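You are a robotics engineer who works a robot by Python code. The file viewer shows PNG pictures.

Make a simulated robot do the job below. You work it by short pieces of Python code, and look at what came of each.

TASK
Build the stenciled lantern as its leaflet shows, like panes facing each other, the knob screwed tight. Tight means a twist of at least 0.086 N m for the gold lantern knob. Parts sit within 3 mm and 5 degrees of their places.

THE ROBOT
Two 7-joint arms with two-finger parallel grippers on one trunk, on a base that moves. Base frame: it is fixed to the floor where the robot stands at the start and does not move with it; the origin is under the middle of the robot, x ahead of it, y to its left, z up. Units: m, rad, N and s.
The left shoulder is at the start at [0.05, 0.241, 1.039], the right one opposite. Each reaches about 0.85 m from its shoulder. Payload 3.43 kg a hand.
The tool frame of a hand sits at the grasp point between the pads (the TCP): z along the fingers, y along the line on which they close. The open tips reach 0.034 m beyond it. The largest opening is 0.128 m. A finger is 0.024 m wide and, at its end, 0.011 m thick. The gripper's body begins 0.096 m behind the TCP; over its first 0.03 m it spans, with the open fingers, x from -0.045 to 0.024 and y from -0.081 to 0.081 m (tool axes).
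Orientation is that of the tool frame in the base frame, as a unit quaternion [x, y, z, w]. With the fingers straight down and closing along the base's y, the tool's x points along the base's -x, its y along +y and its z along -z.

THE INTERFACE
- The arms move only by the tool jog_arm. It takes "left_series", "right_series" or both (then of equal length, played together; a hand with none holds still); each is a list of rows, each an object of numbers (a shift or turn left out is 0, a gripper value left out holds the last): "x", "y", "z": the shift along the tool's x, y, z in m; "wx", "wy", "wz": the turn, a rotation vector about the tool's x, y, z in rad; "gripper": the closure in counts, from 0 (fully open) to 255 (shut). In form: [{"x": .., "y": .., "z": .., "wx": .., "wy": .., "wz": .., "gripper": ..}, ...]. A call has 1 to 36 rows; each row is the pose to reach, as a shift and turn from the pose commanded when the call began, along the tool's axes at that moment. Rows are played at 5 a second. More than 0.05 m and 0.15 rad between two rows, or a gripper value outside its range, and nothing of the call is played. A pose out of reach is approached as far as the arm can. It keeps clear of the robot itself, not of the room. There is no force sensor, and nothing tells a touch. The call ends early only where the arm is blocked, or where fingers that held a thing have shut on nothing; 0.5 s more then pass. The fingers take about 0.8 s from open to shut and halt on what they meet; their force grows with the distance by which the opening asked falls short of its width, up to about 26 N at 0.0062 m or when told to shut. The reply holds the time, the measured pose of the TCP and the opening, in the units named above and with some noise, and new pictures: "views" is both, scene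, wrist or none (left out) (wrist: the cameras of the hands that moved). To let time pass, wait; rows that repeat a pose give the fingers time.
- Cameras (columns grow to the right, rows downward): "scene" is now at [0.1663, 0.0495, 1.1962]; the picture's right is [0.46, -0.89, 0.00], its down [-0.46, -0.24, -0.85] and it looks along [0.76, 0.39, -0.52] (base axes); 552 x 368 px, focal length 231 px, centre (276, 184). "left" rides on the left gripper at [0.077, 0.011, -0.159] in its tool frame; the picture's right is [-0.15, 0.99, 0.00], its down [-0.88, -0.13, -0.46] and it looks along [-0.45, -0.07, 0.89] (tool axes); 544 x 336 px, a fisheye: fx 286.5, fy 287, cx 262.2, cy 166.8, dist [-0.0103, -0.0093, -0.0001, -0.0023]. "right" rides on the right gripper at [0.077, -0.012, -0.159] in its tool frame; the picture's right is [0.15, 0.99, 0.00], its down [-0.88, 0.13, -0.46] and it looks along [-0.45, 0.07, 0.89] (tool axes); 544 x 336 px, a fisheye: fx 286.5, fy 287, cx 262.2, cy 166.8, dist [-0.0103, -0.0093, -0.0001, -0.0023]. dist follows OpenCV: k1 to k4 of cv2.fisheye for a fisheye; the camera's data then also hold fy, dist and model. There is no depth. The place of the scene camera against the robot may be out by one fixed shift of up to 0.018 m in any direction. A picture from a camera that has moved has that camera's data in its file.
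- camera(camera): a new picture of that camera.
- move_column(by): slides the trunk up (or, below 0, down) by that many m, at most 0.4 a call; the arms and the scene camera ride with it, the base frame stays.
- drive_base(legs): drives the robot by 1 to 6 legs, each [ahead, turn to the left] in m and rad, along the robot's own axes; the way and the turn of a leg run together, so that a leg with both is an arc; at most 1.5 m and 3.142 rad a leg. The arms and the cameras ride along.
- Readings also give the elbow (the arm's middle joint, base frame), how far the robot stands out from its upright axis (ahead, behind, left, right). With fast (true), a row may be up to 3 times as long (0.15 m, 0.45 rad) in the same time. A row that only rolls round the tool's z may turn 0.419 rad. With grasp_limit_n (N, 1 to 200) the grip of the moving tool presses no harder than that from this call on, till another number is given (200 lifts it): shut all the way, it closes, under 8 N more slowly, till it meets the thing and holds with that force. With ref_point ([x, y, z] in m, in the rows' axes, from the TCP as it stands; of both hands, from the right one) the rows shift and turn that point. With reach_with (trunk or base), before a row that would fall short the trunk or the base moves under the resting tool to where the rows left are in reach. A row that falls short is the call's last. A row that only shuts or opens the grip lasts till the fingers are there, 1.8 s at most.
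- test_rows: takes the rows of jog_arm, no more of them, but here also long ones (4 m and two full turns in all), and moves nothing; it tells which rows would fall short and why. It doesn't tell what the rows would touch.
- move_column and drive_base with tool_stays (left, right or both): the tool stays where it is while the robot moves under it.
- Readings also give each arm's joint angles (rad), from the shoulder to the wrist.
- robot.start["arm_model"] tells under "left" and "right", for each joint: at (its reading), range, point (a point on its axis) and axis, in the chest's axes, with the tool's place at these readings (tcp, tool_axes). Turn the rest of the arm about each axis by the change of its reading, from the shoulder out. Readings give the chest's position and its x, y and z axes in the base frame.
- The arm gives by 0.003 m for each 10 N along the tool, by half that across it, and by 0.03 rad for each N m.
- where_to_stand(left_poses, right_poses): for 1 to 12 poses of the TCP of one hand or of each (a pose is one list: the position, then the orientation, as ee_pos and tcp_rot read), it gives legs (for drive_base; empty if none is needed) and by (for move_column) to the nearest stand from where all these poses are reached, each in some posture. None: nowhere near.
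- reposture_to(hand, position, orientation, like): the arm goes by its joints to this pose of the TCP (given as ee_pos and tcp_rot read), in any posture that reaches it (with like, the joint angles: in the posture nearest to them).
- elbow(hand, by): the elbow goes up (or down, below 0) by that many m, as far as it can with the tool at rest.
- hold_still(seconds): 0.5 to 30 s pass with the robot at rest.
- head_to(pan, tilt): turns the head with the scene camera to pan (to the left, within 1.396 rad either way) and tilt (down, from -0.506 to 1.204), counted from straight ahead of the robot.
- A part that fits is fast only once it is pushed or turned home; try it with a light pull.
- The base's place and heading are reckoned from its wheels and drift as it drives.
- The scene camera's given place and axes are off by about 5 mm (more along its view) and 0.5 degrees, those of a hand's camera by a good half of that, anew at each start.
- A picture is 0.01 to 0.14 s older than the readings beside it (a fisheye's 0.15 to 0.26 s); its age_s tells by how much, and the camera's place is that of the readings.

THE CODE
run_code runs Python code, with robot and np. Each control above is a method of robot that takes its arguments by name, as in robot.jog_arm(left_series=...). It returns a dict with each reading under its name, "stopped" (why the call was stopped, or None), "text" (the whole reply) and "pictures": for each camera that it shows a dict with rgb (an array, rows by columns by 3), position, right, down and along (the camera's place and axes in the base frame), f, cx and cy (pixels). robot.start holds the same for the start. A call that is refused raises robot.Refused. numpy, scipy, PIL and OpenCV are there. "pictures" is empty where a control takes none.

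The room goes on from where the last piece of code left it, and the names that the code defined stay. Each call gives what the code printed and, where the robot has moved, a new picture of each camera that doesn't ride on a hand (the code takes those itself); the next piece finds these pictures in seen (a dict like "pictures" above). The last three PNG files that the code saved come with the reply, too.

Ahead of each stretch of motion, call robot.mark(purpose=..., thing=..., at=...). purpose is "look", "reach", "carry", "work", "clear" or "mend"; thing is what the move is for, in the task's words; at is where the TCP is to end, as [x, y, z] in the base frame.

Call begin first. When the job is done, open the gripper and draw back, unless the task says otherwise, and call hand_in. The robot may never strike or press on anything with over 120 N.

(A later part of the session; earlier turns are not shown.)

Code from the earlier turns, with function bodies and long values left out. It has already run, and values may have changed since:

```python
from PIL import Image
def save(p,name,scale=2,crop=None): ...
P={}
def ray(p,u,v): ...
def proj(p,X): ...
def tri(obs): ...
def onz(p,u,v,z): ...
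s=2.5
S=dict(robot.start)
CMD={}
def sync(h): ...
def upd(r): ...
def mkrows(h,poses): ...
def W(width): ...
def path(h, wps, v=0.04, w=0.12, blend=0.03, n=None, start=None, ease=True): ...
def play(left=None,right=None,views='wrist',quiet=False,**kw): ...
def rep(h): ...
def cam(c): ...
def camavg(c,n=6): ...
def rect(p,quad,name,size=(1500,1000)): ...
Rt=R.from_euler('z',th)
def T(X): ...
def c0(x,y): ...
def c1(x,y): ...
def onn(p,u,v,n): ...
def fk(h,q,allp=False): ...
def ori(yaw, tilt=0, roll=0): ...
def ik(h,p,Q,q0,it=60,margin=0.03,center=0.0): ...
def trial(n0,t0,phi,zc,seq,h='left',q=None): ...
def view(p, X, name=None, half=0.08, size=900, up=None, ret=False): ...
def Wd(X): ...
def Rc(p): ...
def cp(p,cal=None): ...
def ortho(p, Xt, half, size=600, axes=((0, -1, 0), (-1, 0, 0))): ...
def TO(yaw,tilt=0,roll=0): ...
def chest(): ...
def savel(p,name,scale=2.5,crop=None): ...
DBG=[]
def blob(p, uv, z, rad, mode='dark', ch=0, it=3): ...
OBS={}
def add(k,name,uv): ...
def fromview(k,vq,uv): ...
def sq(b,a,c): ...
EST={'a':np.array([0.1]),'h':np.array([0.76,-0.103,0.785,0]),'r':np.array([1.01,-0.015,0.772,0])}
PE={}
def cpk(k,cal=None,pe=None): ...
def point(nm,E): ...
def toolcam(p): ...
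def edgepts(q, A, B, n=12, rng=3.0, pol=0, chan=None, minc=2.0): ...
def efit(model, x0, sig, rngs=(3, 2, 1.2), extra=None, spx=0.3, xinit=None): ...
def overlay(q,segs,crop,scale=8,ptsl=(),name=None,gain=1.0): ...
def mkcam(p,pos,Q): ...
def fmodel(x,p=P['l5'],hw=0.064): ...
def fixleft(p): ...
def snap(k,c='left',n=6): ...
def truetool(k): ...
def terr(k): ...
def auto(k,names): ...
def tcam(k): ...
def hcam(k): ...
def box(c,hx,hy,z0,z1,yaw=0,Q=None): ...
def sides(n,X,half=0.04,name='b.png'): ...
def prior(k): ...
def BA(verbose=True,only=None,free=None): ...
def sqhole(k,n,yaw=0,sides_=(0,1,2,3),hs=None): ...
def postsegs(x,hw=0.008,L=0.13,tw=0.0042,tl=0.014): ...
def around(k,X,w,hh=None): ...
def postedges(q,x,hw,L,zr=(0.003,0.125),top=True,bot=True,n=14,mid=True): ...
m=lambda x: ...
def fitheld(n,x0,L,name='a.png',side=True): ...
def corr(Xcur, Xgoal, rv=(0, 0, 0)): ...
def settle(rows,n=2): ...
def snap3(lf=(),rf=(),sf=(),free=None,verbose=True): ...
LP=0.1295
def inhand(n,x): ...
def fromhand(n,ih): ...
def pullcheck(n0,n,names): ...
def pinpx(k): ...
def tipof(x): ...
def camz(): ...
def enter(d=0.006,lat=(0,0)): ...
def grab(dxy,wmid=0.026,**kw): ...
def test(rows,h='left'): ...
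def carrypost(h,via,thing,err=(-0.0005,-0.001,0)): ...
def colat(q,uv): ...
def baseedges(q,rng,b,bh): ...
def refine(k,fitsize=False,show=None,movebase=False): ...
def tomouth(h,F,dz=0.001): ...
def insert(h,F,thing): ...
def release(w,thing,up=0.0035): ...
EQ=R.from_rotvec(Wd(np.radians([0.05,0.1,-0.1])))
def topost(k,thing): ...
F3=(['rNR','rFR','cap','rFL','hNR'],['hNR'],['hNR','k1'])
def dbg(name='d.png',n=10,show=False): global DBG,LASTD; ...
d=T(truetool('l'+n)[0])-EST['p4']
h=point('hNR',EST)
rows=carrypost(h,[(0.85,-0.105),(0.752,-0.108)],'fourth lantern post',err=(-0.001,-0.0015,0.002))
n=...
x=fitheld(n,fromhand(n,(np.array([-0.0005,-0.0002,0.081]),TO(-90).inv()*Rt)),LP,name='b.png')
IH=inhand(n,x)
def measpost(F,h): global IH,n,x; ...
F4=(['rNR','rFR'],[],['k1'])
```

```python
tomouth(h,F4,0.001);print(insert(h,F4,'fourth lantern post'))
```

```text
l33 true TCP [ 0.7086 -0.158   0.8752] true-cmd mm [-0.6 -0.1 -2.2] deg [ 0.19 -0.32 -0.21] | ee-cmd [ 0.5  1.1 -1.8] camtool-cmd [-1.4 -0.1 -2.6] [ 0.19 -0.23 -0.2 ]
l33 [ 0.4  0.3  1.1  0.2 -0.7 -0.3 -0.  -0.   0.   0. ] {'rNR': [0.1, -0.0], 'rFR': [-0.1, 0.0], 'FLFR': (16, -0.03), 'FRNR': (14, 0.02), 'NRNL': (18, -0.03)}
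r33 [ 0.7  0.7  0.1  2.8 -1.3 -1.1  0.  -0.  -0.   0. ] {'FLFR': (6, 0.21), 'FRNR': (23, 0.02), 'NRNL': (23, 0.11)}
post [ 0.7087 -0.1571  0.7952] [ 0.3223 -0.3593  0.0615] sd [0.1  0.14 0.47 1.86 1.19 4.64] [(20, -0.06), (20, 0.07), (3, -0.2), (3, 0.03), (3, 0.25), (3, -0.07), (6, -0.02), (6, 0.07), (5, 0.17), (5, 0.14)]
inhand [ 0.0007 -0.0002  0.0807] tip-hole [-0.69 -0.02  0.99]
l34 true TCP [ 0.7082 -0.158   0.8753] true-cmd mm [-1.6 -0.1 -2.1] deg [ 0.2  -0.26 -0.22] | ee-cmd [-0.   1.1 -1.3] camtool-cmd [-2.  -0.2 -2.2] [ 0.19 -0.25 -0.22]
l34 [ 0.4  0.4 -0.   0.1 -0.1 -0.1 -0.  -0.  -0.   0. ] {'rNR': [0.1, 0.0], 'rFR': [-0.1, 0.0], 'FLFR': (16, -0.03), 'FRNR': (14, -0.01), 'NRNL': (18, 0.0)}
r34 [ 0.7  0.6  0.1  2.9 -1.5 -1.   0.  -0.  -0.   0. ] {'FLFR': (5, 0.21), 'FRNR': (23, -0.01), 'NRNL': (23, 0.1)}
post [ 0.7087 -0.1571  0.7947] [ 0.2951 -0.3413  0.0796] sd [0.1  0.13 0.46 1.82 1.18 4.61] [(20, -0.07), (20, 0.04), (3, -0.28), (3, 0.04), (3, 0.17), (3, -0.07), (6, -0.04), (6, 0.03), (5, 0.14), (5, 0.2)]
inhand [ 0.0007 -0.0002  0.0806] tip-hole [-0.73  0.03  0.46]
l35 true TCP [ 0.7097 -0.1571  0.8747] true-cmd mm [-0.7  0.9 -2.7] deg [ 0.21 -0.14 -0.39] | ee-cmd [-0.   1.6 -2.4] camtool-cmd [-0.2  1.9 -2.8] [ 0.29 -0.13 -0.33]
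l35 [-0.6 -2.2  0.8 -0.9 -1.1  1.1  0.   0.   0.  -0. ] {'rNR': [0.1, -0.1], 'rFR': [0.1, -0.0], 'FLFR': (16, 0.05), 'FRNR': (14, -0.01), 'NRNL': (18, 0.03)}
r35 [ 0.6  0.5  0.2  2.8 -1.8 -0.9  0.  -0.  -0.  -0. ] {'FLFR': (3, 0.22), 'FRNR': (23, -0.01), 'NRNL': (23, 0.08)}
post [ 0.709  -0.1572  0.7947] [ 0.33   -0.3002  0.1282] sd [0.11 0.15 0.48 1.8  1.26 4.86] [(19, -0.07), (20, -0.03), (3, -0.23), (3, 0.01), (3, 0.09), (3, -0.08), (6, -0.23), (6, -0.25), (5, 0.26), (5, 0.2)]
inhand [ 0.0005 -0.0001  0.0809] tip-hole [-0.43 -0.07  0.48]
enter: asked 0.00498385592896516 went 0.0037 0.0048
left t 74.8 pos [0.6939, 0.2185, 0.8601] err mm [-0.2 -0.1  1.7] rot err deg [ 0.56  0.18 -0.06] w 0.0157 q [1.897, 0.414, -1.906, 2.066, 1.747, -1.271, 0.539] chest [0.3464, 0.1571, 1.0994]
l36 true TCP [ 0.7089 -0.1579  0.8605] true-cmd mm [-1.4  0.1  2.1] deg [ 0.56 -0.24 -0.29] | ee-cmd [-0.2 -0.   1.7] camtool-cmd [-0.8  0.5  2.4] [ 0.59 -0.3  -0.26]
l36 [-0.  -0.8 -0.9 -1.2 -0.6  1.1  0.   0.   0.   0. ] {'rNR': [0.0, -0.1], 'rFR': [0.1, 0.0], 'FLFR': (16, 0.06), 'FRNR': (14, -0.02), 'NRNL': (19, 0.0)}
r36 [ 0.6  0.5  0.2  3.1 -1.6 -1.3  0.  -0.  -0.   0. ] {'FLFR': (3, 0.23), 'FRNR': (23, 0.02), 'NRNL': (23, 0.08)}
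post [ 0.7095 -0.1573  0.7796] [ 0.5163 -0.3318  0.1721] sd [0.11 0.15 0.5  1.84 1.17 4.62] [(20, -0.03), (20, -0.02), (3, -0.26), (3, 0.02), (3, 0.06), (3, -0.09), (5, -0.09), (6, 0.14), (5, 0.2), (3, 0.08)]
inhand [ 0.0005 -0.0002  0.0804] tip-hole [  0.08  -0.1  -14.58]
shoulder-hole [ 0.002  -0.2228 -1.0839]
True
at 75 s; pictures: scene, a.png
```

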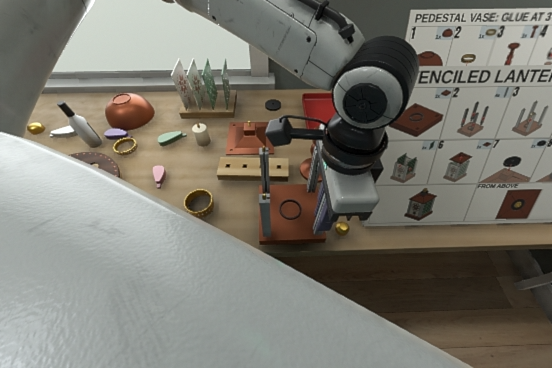

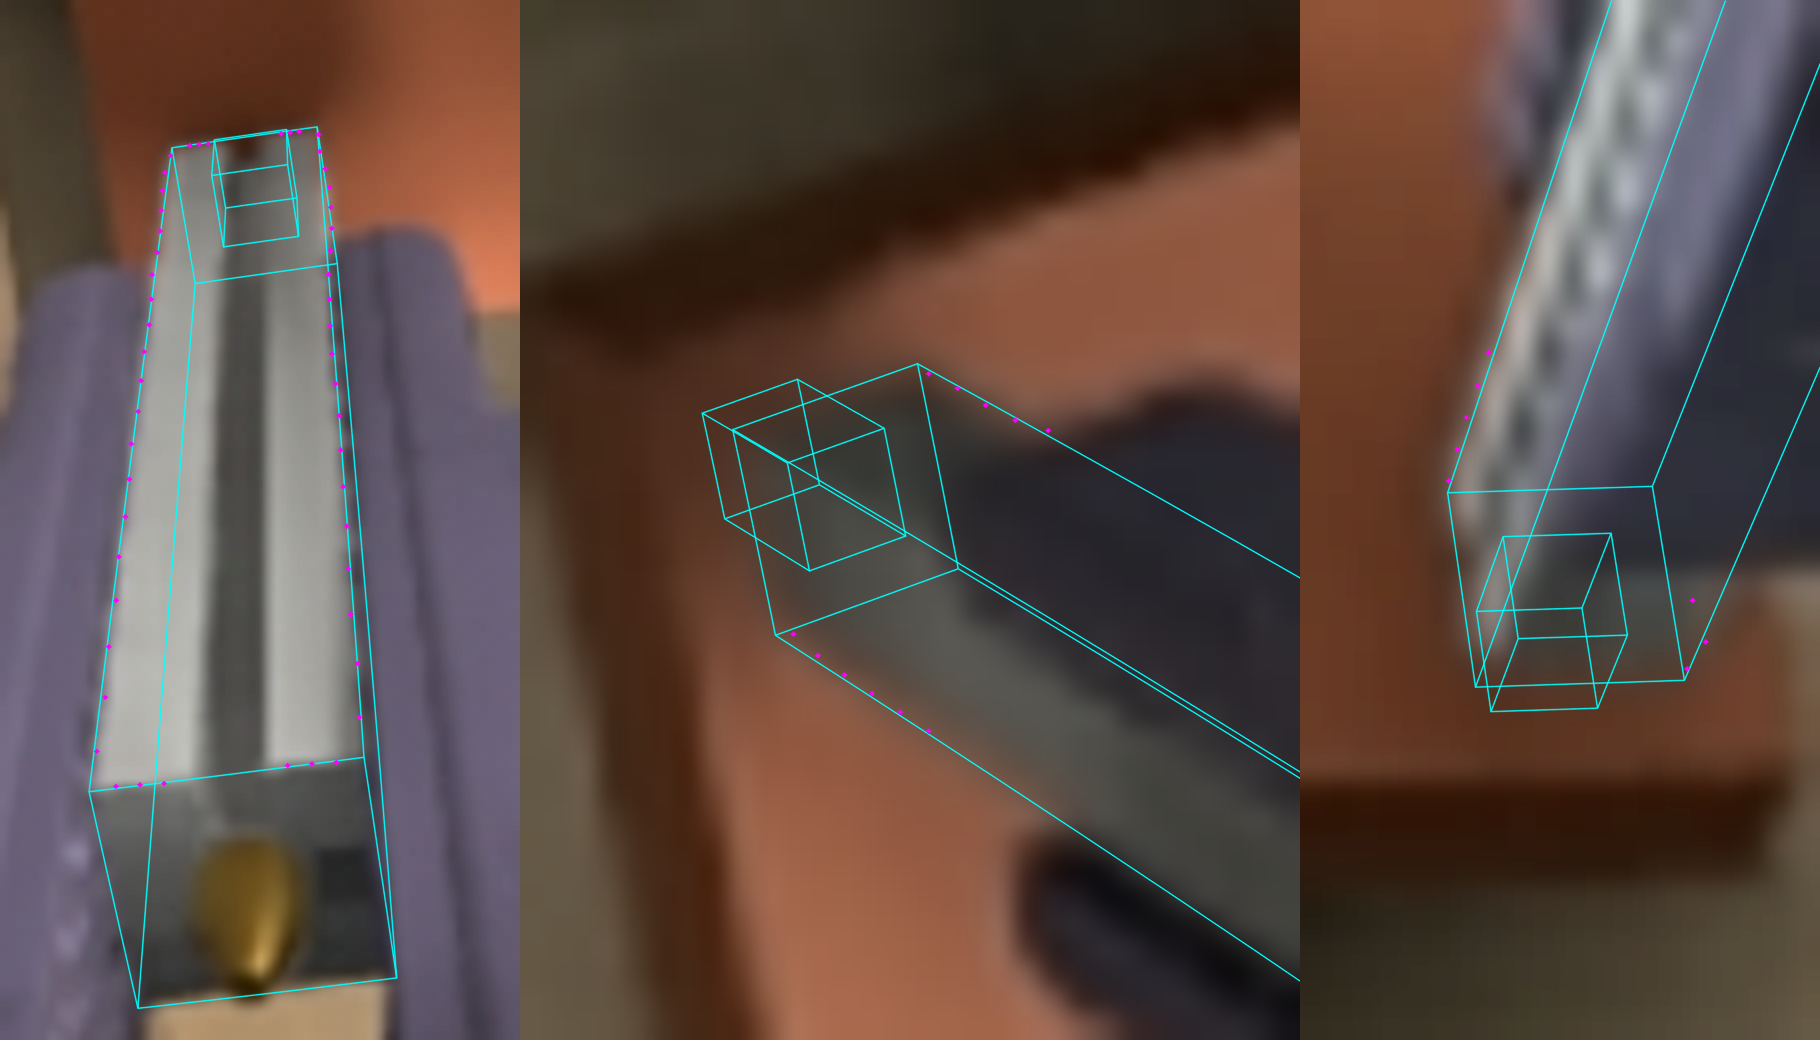

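```python
def circ(c,r,a0=0,a1=360,N=16):
    a=np.radians(np.linspace(a0,a1,N+1));k=1/(1-(a[1]-a[0])**2/10.7);p_=np.array(c)+k*r*np.c_[np.cos(a),np.sin(a),0*a];return [(p_[i],p_[i+1]) for i in range(N)]
def cedges(q,c,r,a0=0,a1=360,N=20,**o):
    out=[]
    for a in np.radians(np.linspace(a0,a1,N,endpoint=a1-a0<360)):
        u=np.array([np.cos(a),np.sin(a),0]);t_=np.array([-u[1],u[0],0]);out.append((q,np.array(c)+r*u,np.array(c)+r*u+1e-3*t_,dict(n=1,**o)))
    return out
Xc_,e=tri([(tcam('l3'),760/s,311/s),(tcam('l5'),851/s,47/s),(tcam('l8'),909/s,38/s),(tcam('s4'),140+296/5,60+338/5)]);print(Xc_,e)
qs=[tcam(k) for k in('l3','l5','l6','l8','s4','s36')]
m=lambda x:sum([cedges(q,x[:3],x[3]) for q in qs],[])
xc,sd,ms,info=efit(m,[*Xc_,0.0175],[.003,.003,.003,.002]);print('candle top',xc,sd*1e3)
qs=[tcam(k) for k in('l10','l36','l25')]
for r0 in(0.020,0.0235):
    xr,sd,ms,info=efit(lambda x:sum([cedges(q,x[:3],x[3],chan=[1,-1,0]) for q in qs],[]),[*EST['h'][:2],0.783,r0],[.001,.001,.001,.002]);print('ring',xr)
CAN=xc
sg=circ(xc[:3],xc[3])+circ([*xc[:2],0.758],xc[3])
ims=[overlay(tcam(k),sg,around(k,xc[:3]-[0,0,.02],25),12) for k in('s36','l3','s3')]
Image.fromarray(np.hstack(ims)).save('a.png')
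ims=[view(cpk(k),Wd([1.15,0.11,0.83]),None,0.11,600)['rgb'] for k in('s36','r3','l3')]
Image.fromarray(np.hstack(ims)).save('b.png')
```

```text
[0.9957 0.1151 0.808 ] [0.0011, 0.0002, 0.0004, 0.0009]
candle top [0.9974 0.1152 0.8057 0.0181] [0.1325 0.0858 0.2855 0.0611]
ring [ 0.7595 -0.1069  0.7821  0.0196]
ring [ 0.7595 -0.107   0.785   0.0236]
at 75 s; pictures: a.png, b.png
```

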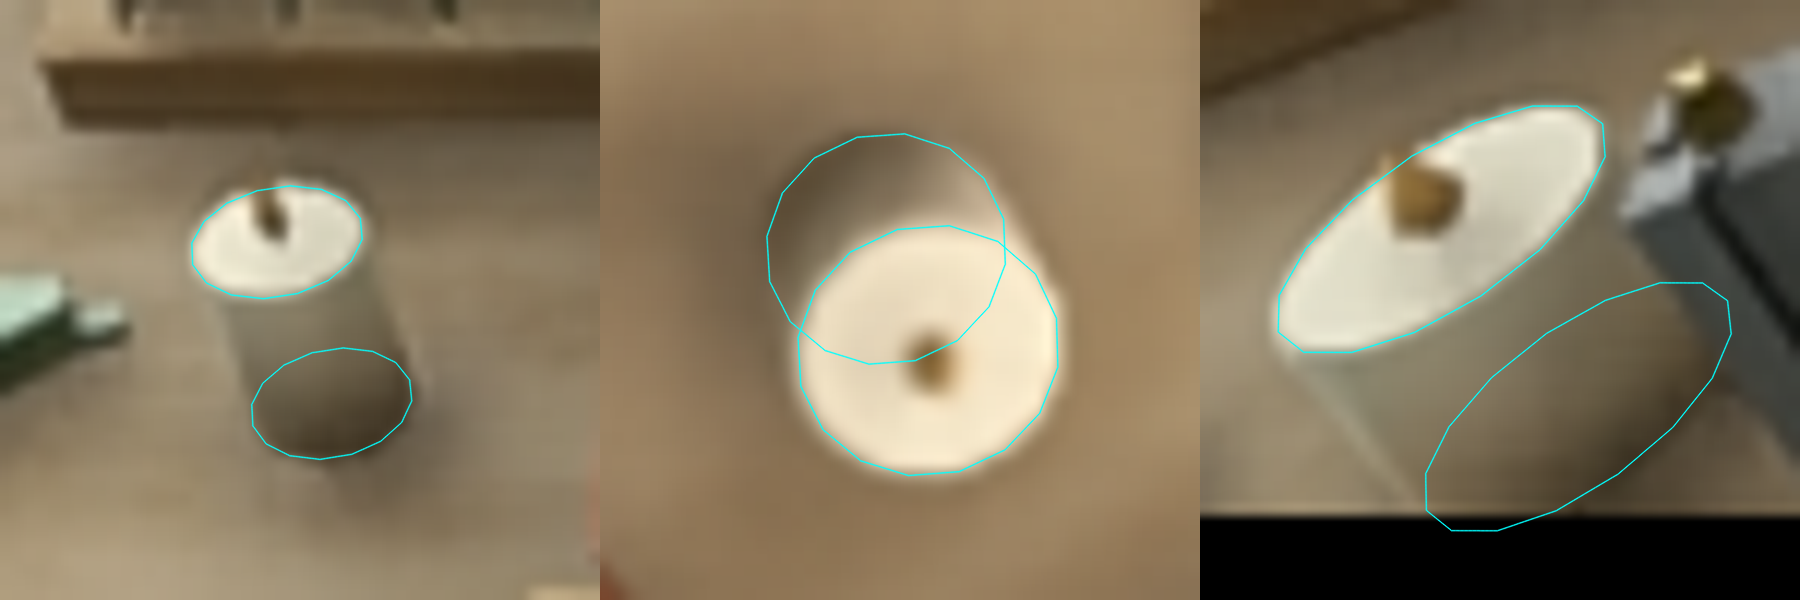

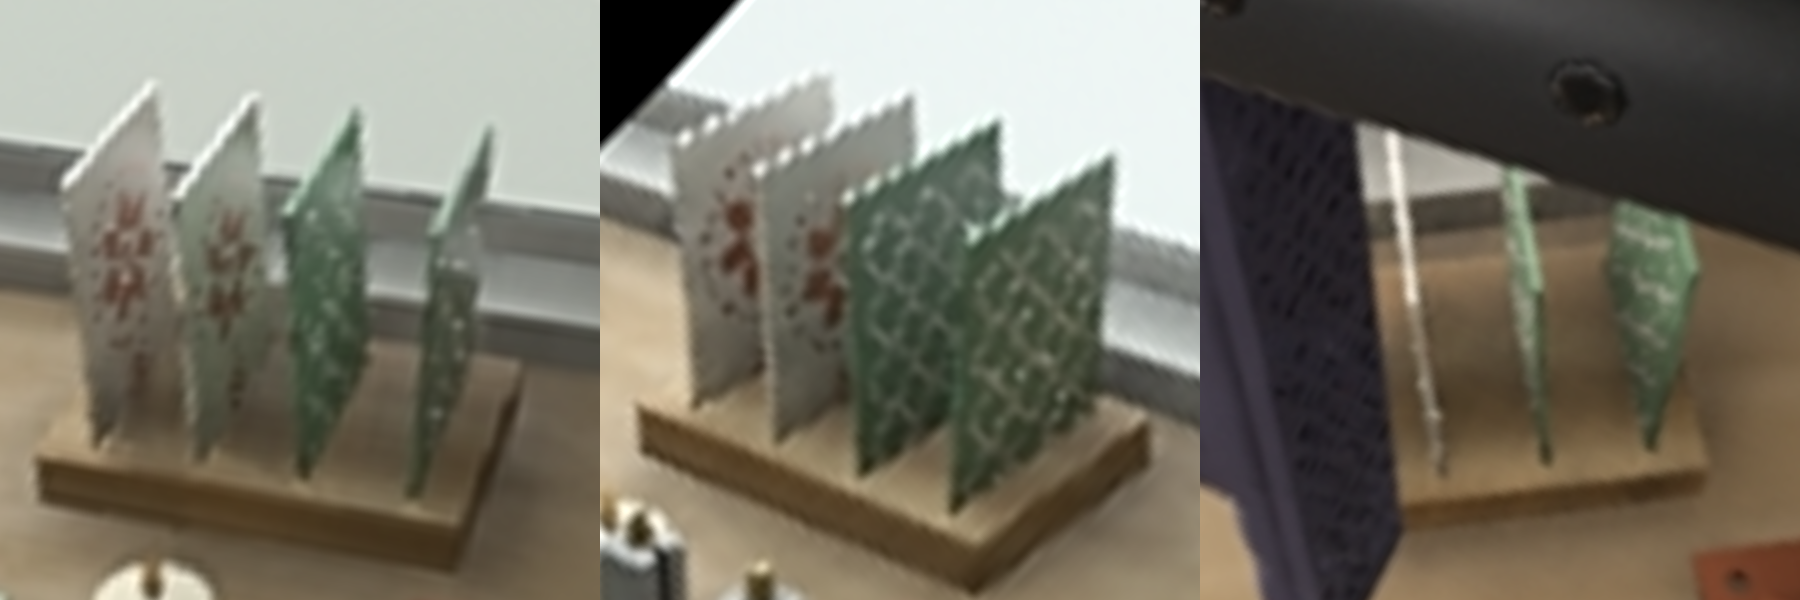

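```python
release(0.032,'fourth lantern post')
pc=CMD['left'][0];tg=Wd([*CAN[:2],0.8195])
robot.mark(purpose='reach',thing='lantern candle',at=tg.tolist())
rows=settle(path('left',[(np.r_[pc[:2],0.99],),(Wd([0.84,-0.03,0.99]),None,W(0.056)),(np.r_[tg[:2],0.90],EQ.inv()*TO(-90)),(tg,)],v=0.035,blend=0.022),1)
if 'every row' in test(rows)['text']: play(left=rows)
n=snap3(['k1'],[],['k1'],verbose=False)
q=tcam('l'+n);xc,sd,ms,info=efit(lambda x:cedges(q,x[:3],0.0181,N=30),CAN[:3],[.003,.003,.002]);d=T(truetool('l'+n)[0])-xc;print(xc,d*1e3)
savel(P['l'+n],'a.png');sides(n,EST['h'][:3]+[0,0,0.07],0.11)
```

```text
TEST every row is in reach
left t 80.1 pos [0.8053, 0.601, 0.8171] err mm [-0.6  2.2 -2.4] rot err deg [ 0.05  0.21 -0.28] w 0.0562 q [1.798, 1.223, -2.004, 1.587, 1.646, -1.354, -0.698] chest [0.3467, 0.1568, 1.0997]
l37 true TCP [0.9962 0.1227 0.8147] true-cmd mm [-1.2  7.5 -4.8] deg [ 0.67  0.11 -0.43] | ee-cmd [ 0.6  2.2 -2.4] camtool-cmd [ 0.1  1.4 -2. ] [ 0.27  0.22 -0.3 ]
[1.0027 0.1131 0.8061] [-6.5479  9.6269  8.5629]
at 80 s; pictures: scene, a.png, b.png
```

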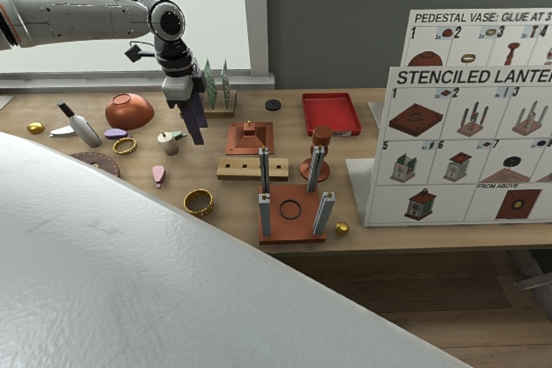

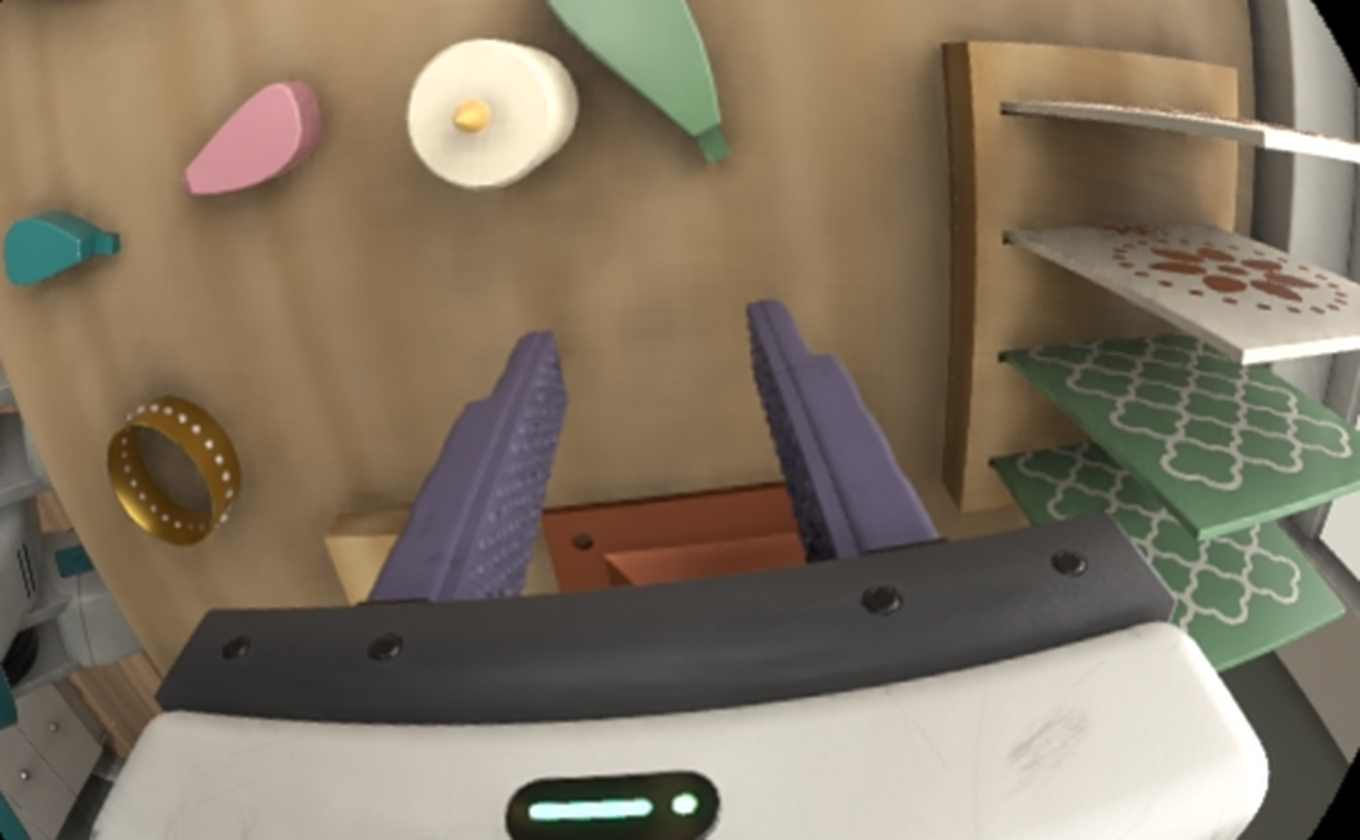

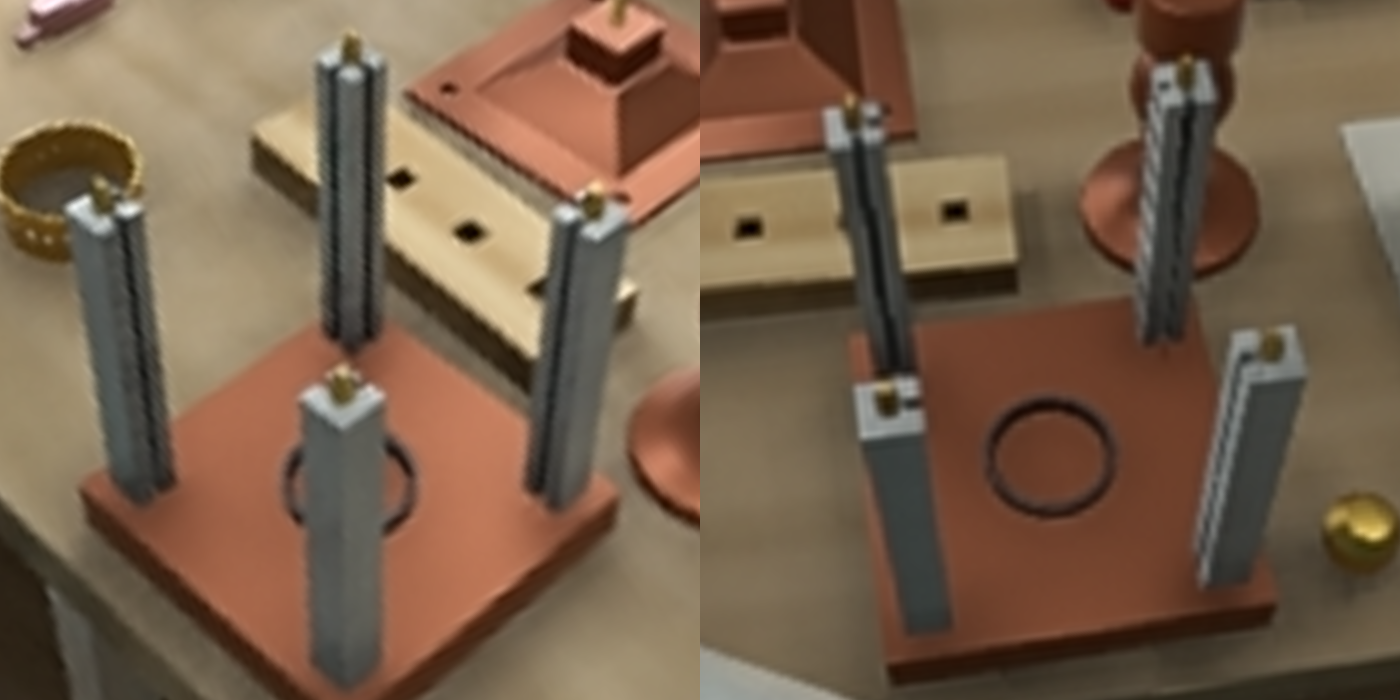

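```python
OBS.pop(('l'+n,'k1'));PE['l'+n]=np.zeros(6);auto('l'+n,['rNL']);BA(only=['l'+n])
qs=[tcam('l'+n),tcam('s'+n)]
X0=onz(qs[0],483/s,113/s,0.8057)
xc,sd,ms,info=efit(lambda x:sum([cedges(q,x[:3],0.0181,N=24) for q in qs],[]),X0,[.003,.003,.002]);print(xc,sd*1e3)
print([tuple(float(v) for v in T(a[0]).round(3))+(a[2] and round(a[2]),) for a in rows])
a=overlay(P['s36'],[],(20,80,260,230),3.6);b=overlay(tcam('s'+n),circ(xc,0.0181),(20,80,260,230),3.6)
dd=np.clip(abs(a.astype(int)-b)*3,0,255).astype(np.uint8)
Image.fromarray(np.vstack([np.hstack([a,b]),np.hstack([dd,dd*0])])).save('a.png')
for uv in((715,155),(690,132),(550,5),(690,0),(318,105)): print(onz(qs[0],uv[0]/s,uv[1]/s,0.768))
```

```text
cost 4.6 15
l37 1 rms px 0.02 [ 0.3 -0.3  0.3 -0.7 -0.4  0.2]
[0.9665 0.1929 0.8067] [0.1211 0.0846 0.2431]
[(0.71, -0.158, 0.871, 191), (0.71, -0.158, 0.896, 191), (0.71, -0.158, 0.931, 191), (0.71, -0.158, 0.966, 191), (0.719, -0.149, 0.988, 189), (0.742, -0.126, 0.99, 179), (0.767, -0.102, 0.99, 170), (0.792, -0.078, 0.99, 161), (0.816, -0.053, 0.99, 152), (0.841, -0.03, 0.987, 143), (0.864, -0.007, 0.976, 143), (0.888, 0.014, 0.963, 143), (0.911, 0.036, 0.949, 143), (0.935, 0.058, 0.936, 143), (0.958, 0.079, 0.922, 143), (0.982, 0.101, 0.909, 143), (0.996, 0.114, 0.887, 143), (0.997, 0.115, 0.854, 143), (0.997, 0.115, 0.828, 143), (0.997, 0.115, 0.819, 143), (0.997, 0.115, 0.819, None)]
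[1.0229 0.1688 0.768 ]
[1.0167 0.1766 0.768 ]
[0.983  0.2207 0.768 ]
[1.0223 0.2155 0.768 ]
[0.9061 0.2089 0.768 ]
at 80 s; pictures: a.png
```

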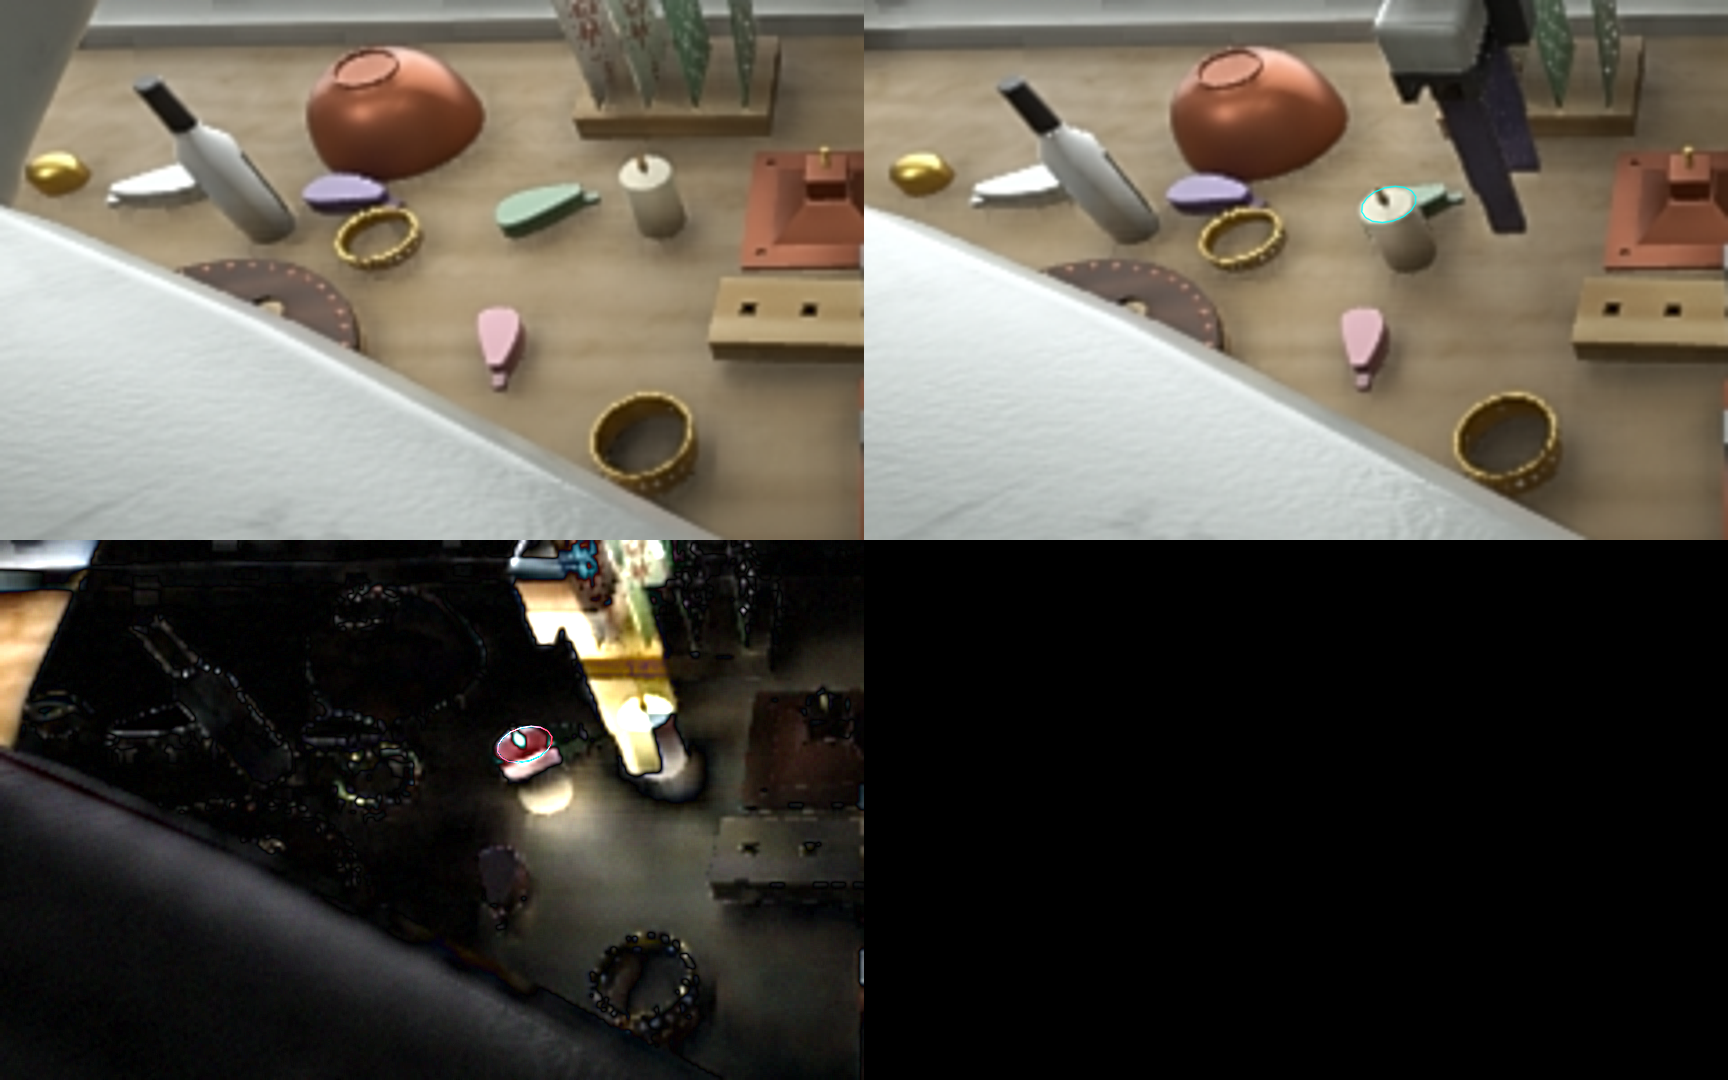

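```python
tg=Wd([xc[0],xc[1]-0.001,0.821])
robot.mark(purpose='reach',thing='lantern candle',at=tg.tolist())
play(left=settle(path('left',[(Wd([xc[0],0.132,0.821]),),(tg,)],v=0.02,blend=0.012),2))
n=snap3([],[],['k1'],verbose=False)
q=tcam('l'+n);xc,sd,ms,info=efit(lambda x:cedges(q,x[:3],0.0181,N=30),xc,[.003,.003,.002]);d=T(truetool('l'+n)[0])-xc;print(xc,d*1e3)
overlay(q,circ(xc,.0181),(0,0,544,336),2.5,name='a.png');
```

```text
left t 82.0 pos [0.7403, 0.6512, 0.8216] err mm [-0.5  1.4  0.6] rot err deg [ 0.19 -0.   -0.12] w 0.0562 q [1.82, 1.487, -1.969, 1.731, 1.566, -1.417, -0.794] chest [0.3468, 0.1568, 1.0997]
l38 true TCP [0.9662 0.1919 0.8206] true-cmd mm [-0.3 -0.  -0.4] deg [ 0.13  0.04 -0.27] | ee-cmd [0.3 1.5 0.6] camtool-cmd [-0.3 -0.  -0.4] [ 0.13  0.04 -0.27]
[0.9645 0.1923 0.8018] [ 1.7075 -0.4028 18.7816]
at 82 s; pictures: scene, a.png
```

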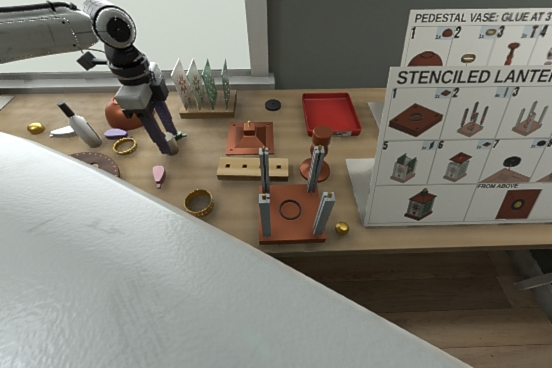

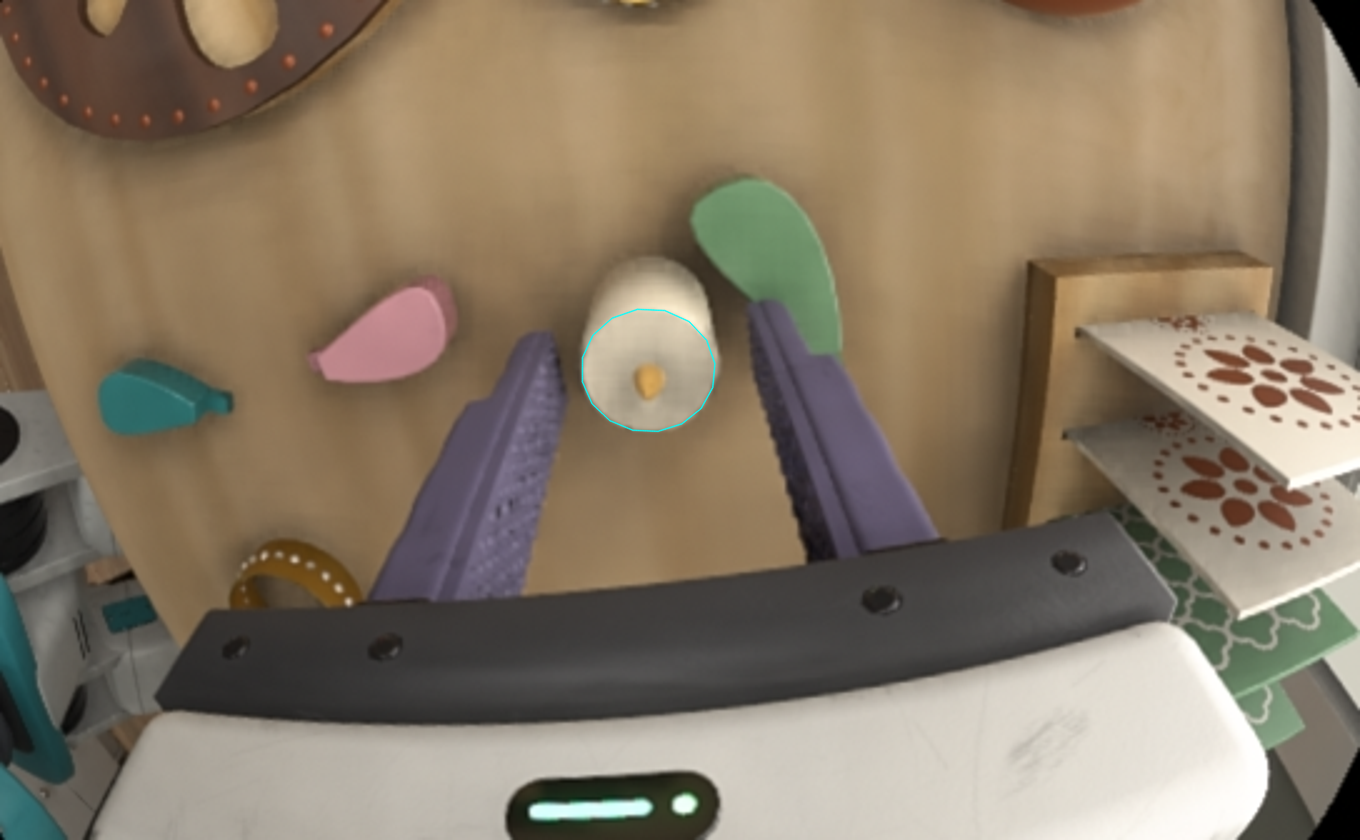

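```python
pc,Q=CMD['left'];play(left=[(pc,Q,255)],grasp_limit_n=14)
assert 0.032<S['left_grip_width']<0.038
C=EST['h'][:3].copy();tg=Wd([C[0]+0.0005,C[1]+0.0005,0.855])
robot.mark(purpose='carry',thing='lantern candle',at=(tg-[0,0,0.012]).tolist())
rows=settle(path('left',[(np.r_[pc[:2],0.87],),(Wd([0.83,0.0,0.995]),),(np.r_[tg[:2],0.995],),(tg,)],v=0.032,blend=0.02),2)
play(left=rows)
n=snap3(['rNR','rFR'],[],['k1'],verbose=False);refine('l'+n);refine('r'+n)
def meascan():
    q=tcam('l'+n);X0=T(truetool('l'+n)[0])-[0,0,0.016]
    def m(x): return cedges(q,x[:3],0.0181,50,130,7)+cedges(q,x[:3],0.0181,230,310,7)+cedges(q,x[:3]-[0,0,0.0477],0.0181,40,140,12)
    xc,sd,ms,info=efit(m,X0,[.003,.003,.001]);print('candle bottom - centre',((xc-[0,0,0.0477]-C)*1e3).round(1))
    overlay(q,circ(xc,.0181)+circ(xc-[0,0,0.0477],.0181)+[a+((255,255,0),) for a in circ(C+[0,0,0.0045],0.0198)],(180,40,350,200),6,[a[1] for a in ms],'a.png');return xc-[0,0,0.0477]
xb=meascan()
```

```text
left t 83.6 pos [0.7402, 0.6512, 0.822] err mm [-0.6  1.4  1. ] rot err deg [ 0.19 -0.   -0.12] w 0.0369 q [1.82, 1.487, -1.967, 1.731, 1.566, -1.419, -0.794] chest [0.3467, 0.1569, 1.0997]
left t 88.3 pos [0.7128, 0.2878, 0.8521] err mm [ 1.5 -0.3 -2.9] rot err deg [ 0.19 -0.   -0.12] w 0.0369 q [1.848, 0.66, -1.913, 2.122, 1.669, -1.314, 0.375] chest [0.3459, 0.158, 1.0987]
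l39 true TCP [ 0.76   -0.1086  0.8518] true-cmd mm [-0.  -2.1 -3.2] deg [ 0.01 -0.05 -0.31] | ee-cmd [ 1.2 -1.  -2.9] camtool-cmd [-0.1 -2.6 -3.1] [-0.02 -0.06 -0.34]
l39 [-0.4  0.1  0.1  0.3 -0.   0.8  0.   0.   0.   0. ] {'rNR': [0.1, -0.1], 'rFR': [-0.0, -0.1], 'FLFR': (13, 0.09), 'FRNR': (11, -0.03), 'NRNL': (10, 0.08), 'NLFL': (24, -0.12)}
r39 [ 0.7  0.7  0.1  2.5 -1.7 -0.8  0.  -0.  -0.  -0. ] {'FLFR': (5, 0.21), 'FRNR': (23, 0.01), 'NRNL': (23, 0.13), 'NLFL': (5, 0.08)}
candle bottom - centre [ 0.2 -1.2  4.9]
at 88 s; pictures: scene, a.png
```

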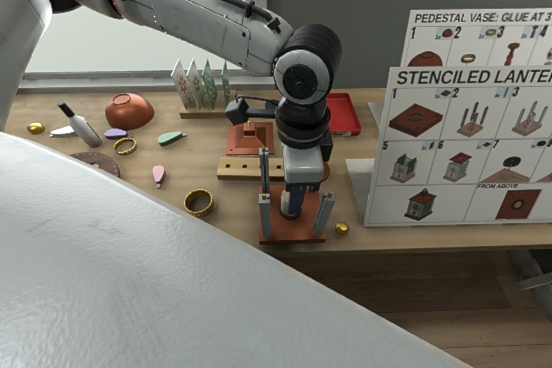

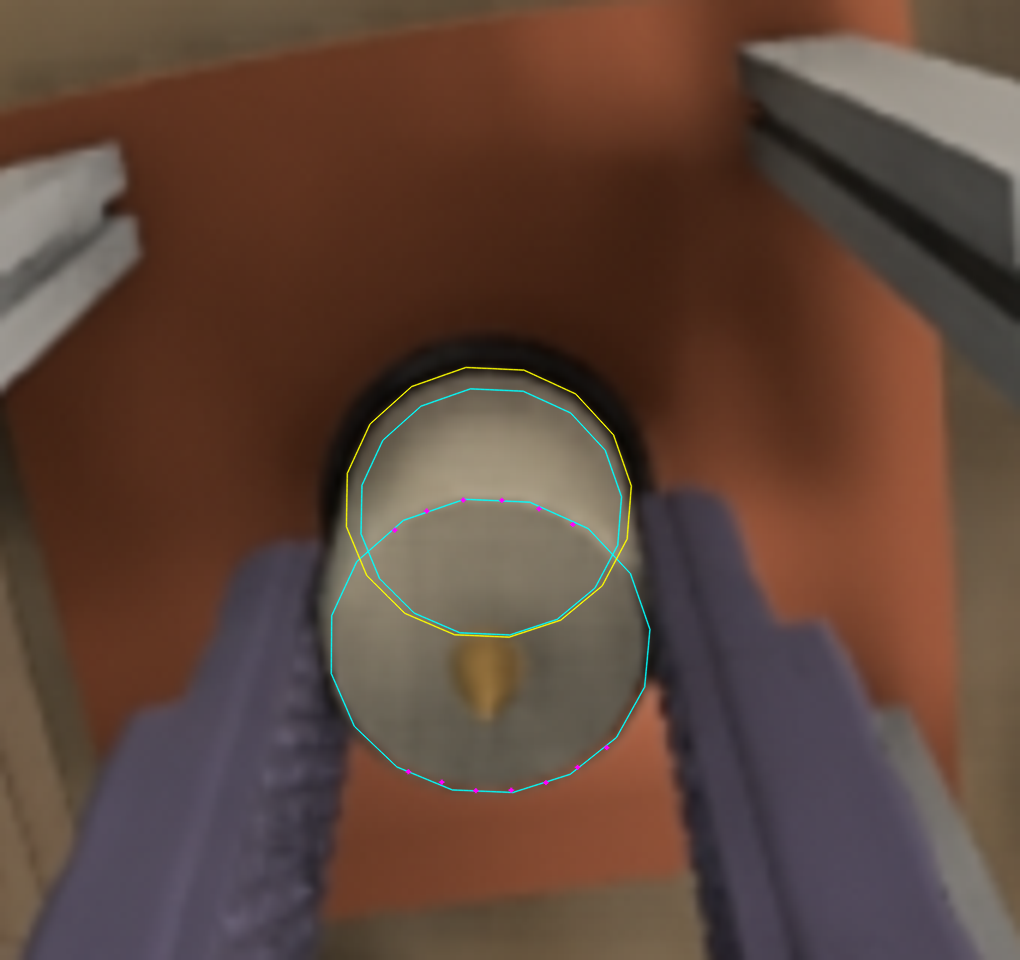

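```python
def meascan():
    q=tcam('l'+n);X0=T(truetool('l'+n)[0])-[0,-0.003,0.0626]
    xc,sd,ms,info=efit(lambda x:cedges(q,x[:3],x[3],15,165,24),[*X0,0.0186],[.003,.003,.0003,.0003]);print('candle bottom - centre',((xc[:3]-C)*1e3).round(1),xc[3])
    sg=circ(xc[:3],xc[3])+[a+((255,255,0),) for a in circ(C+[0,0,0.0045],0.0198)]
    a=overlay(q,sg,(210,80,320,190),6,[a[1] for a in ms],gain=1.5);b=overlay(tcam('s'+n),sg,around('s'+n,C,22),15,gain=1.5)
    Image.fromarray(np.hstack([a,b])).save('a.png');return xc[:3]
xb=meascan()
```

```text
candle bottom - centre [0.  0.8 8.6] 0.019328395244352668
at 88 s; pictures: a.png
```

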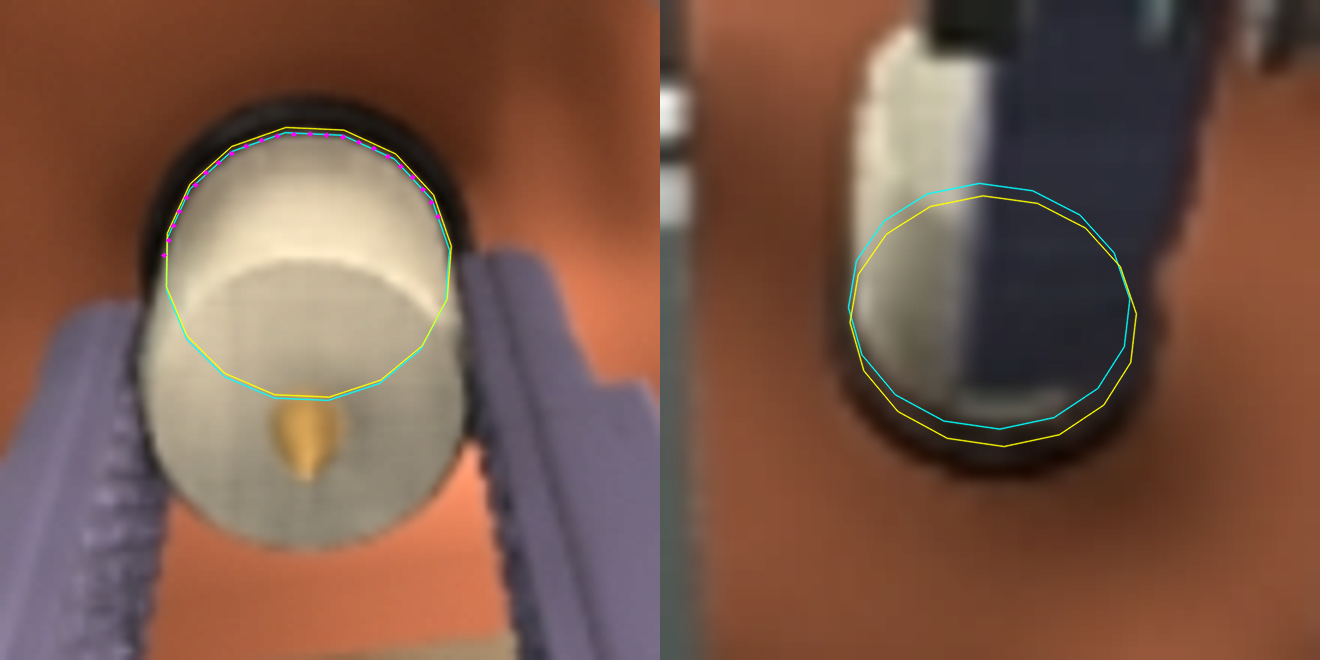

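```python
play(left=settle(path('left',[corr(xb,C+[0,0.0001,-0.0035])],v=0.004),1))
n=snap3(['rNR','rFR'],[],['k1'],verbose=False);refine('l'+n);xb=meascan()
```

```text
left t 89.8 pos [0.7127, 0.2865, 0.8454] err mm [ 1.1 -1.   2.5] rot err deg [ 0.13 -0.1  -0.12] w 0.0369 q [1.833, 0.658, -1.922, 2.122, 1.649, -1.304, 0.38] chest [0.3457, 0.1579, 1.0988]
l40 true TCP [ 0.7598 -0.109   0.8448] true-cmd mm [-0.2 -1.9  2. ] deg [-0.04 -0.03 -0.29] | ee-cmd [ 0.5 -1.4  2.5] camtool-cmd [-0.2 -1.7  1.9] [-0.03 -0.03 -0.32]
l40 [-0.1 -0.5 -0.1 -0.3 -0.9  1.3  0.   0.   0.   0. ] {'rNR': [0.1, -0.1], 'rFR': [0.0, -0.2], 'FLFR': (13, 0.06), 'FRNR': (10, -0.07), 'NRNL': (10, 0.07), 'NLFL': (24, -0.06)}
candle bottom - centre [ 0.  -0.   1.4] 0.0193378277873077
at 90 s; pictures: scene, a.png
```

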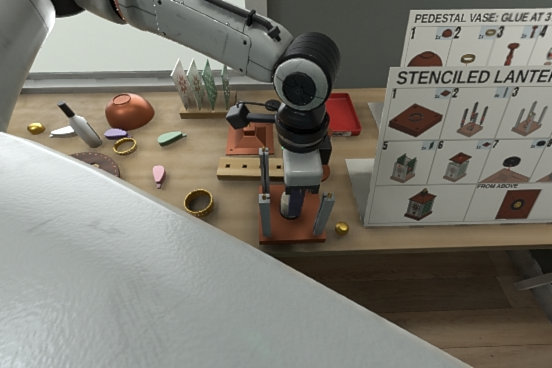

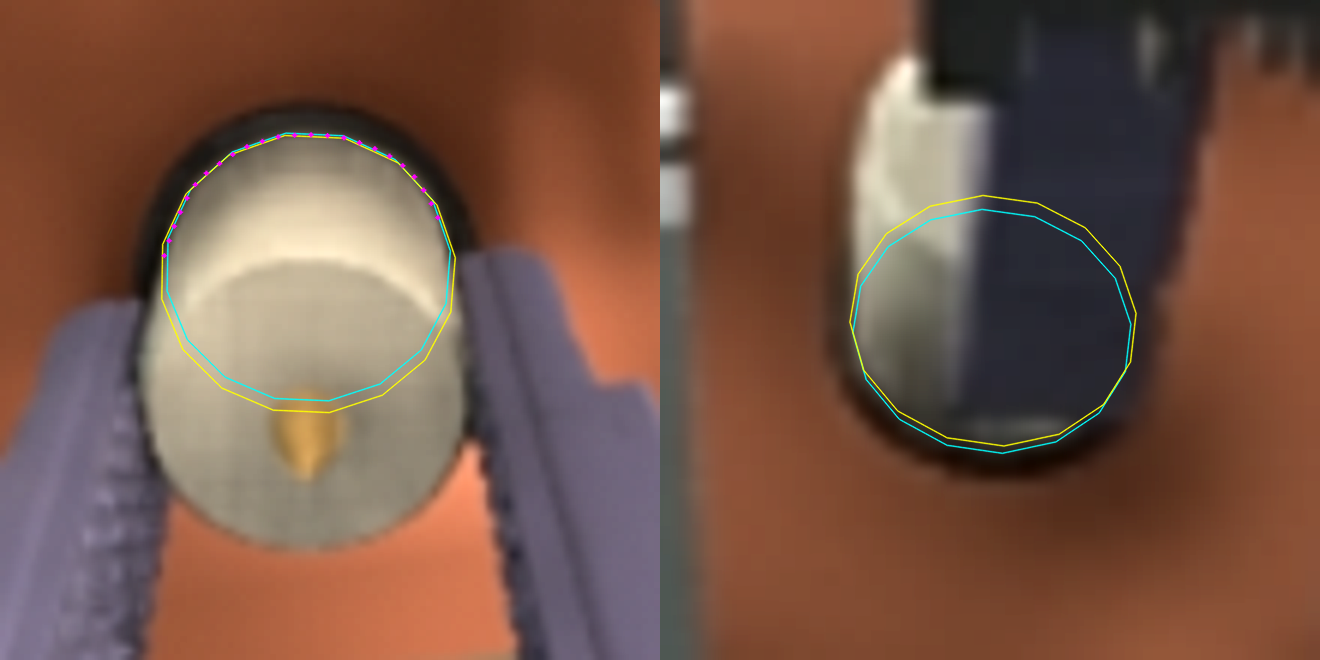

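```python
def m(x):
    b=EST['h'].copy();b[2]=x[0];o=[]
    for k,a,c_ in(('l19','NL','FL'),('l31','FL','FR'),('r37','NR','FR'),('r37','NL','NR'),('s37','NL','NR'),('l5','NL','FL')):
        A,B=sq(b,0.132,a),sq(b,0.132,c_);o.append((tcam(k),A+.1*(B-A),A+.55*(B-A),dict(n=10,chan=[1,-1.3,0])))
    return o
xt,sd,ms,info=efit(m,[0.758],[.005]);print('table',xt,info)
# panes: near-top corners / near-bottom
def cs(x_,y_): return (140+x_/5,60+y_/5)
for nm,ob in dict(w2top=[('l37',1245,356),('l38',1238,611)],w1top=[('l37',1265,135),('l38',1287,481)],w1bot=[('l37',1005,107),('l38',1080,328)],w2bot=[('l37',1007,235),('l38',1066,433)]).items():
    print(nm,tri([(tcam(k),a/s,b/s) for k,a,b in ob]))
v1=view(cpk('s36'),Wd([1.15,0.11,0.83]),None,0.11,600);v2=view(cpk('r3'),Wd([1.15,0.11,0.83]),None,0.11,600)
for a,b in(((66,181),(672,145)),((154,80),(830,70)),((176,197),(754,172)),((254,93),(912,95)),((288,208),(848,197)),((357,108),(1000,122)),((436,232),(966,238)),((492,126),(1113,155))):
    X,e=tri([(v1,*a),(v2,b[0]-600,b[1])]);print(T(X),e)
```

```text
table [0.7589] [(10, 0.11), (10, -0.01), (10, 0.03), (10, 0.07), (10, 0.13), (8, 0.01)]
w2top (array([1.1125, 0.142 , 0.8841]), [0.0006, 0.0006])
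w1top (array([1.1111, 0.1835, 0.8858]), [0.0005, 0.0005])
w1bot (array([1.1121, 0.1779, 0.7757]), [0.0002, 0.0002])
w2bot (array([1.1097, 0.1383, 0.7782]), [0.0002, 0.0002])
[1.1103 0.1827 0.8875] [0.0006, 0.0006]
[1.2016 0.1823 0.8866] [0.0004, 0.0004]
[1.107  0.1416 0.8889] [0.0003, 0.0003]
[1.2006 0.1421 0.8865] [0.0004, 0.0004]
[1.1114 0.1034 0.8881] [0.0001, 0.0001]
[1.2013 0.1022 0.8853] [0.0001, 0.0001]
[1.1089 0.052  0.8881] [0.0003, 0.0003]
[1.1969 0.0503 0.8869] [0.0004, 0.0004]
at 90 s; pictures: none, as the robot has not moved
```

```python
ks=('l10','l25','l20','r8','r19','s4','l32');qs=[tcam(k) for k in ks]
def az(q): d=q['position']-C;return np.degrees(np.arctan2(d[1],d[0]))
def m(x):
    o=[];ch=dict(chan=[1,-1,0])
    for q in qs:
        a=az(q)
        o+=cedges(q,C+[0,0,x[2]],x[0],a-50,a+50,6,**ch)+cedges(q,C+[0,0,x[3]],x[0],a+130,a+230,6,**ch)+cedges(q,C,x[1],a-50,a+50,6,**ch)+cedges(q,C+[0,0,x[2]],x[1],a+130,a+230,6,**ch)
    return o
xr,sd,ms,info=efit(m,[0.02,0.023,0.004,0],[.002,.002,.003,.003],rngs=(2,1.2));print('rin rout h floor',xr*1e3,sd*1e3)
sg=circ([*C[:2],0.8057+0.0218],0.0181)
Image.fromarray(np.hstack([overlay(tcam('r'+n),sg,around('r'+n,C+[0,0,.03],25),14),overlay(tcam('l25'),[],around('l25',C,35),10)])).save('a.png')
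```

```text
rin rout h floor [20.1808 23.3562  5.5377 -1.0104] [0.0784 0.0647 0.209  0.2341]
at 90 s; pictures: a.png
```

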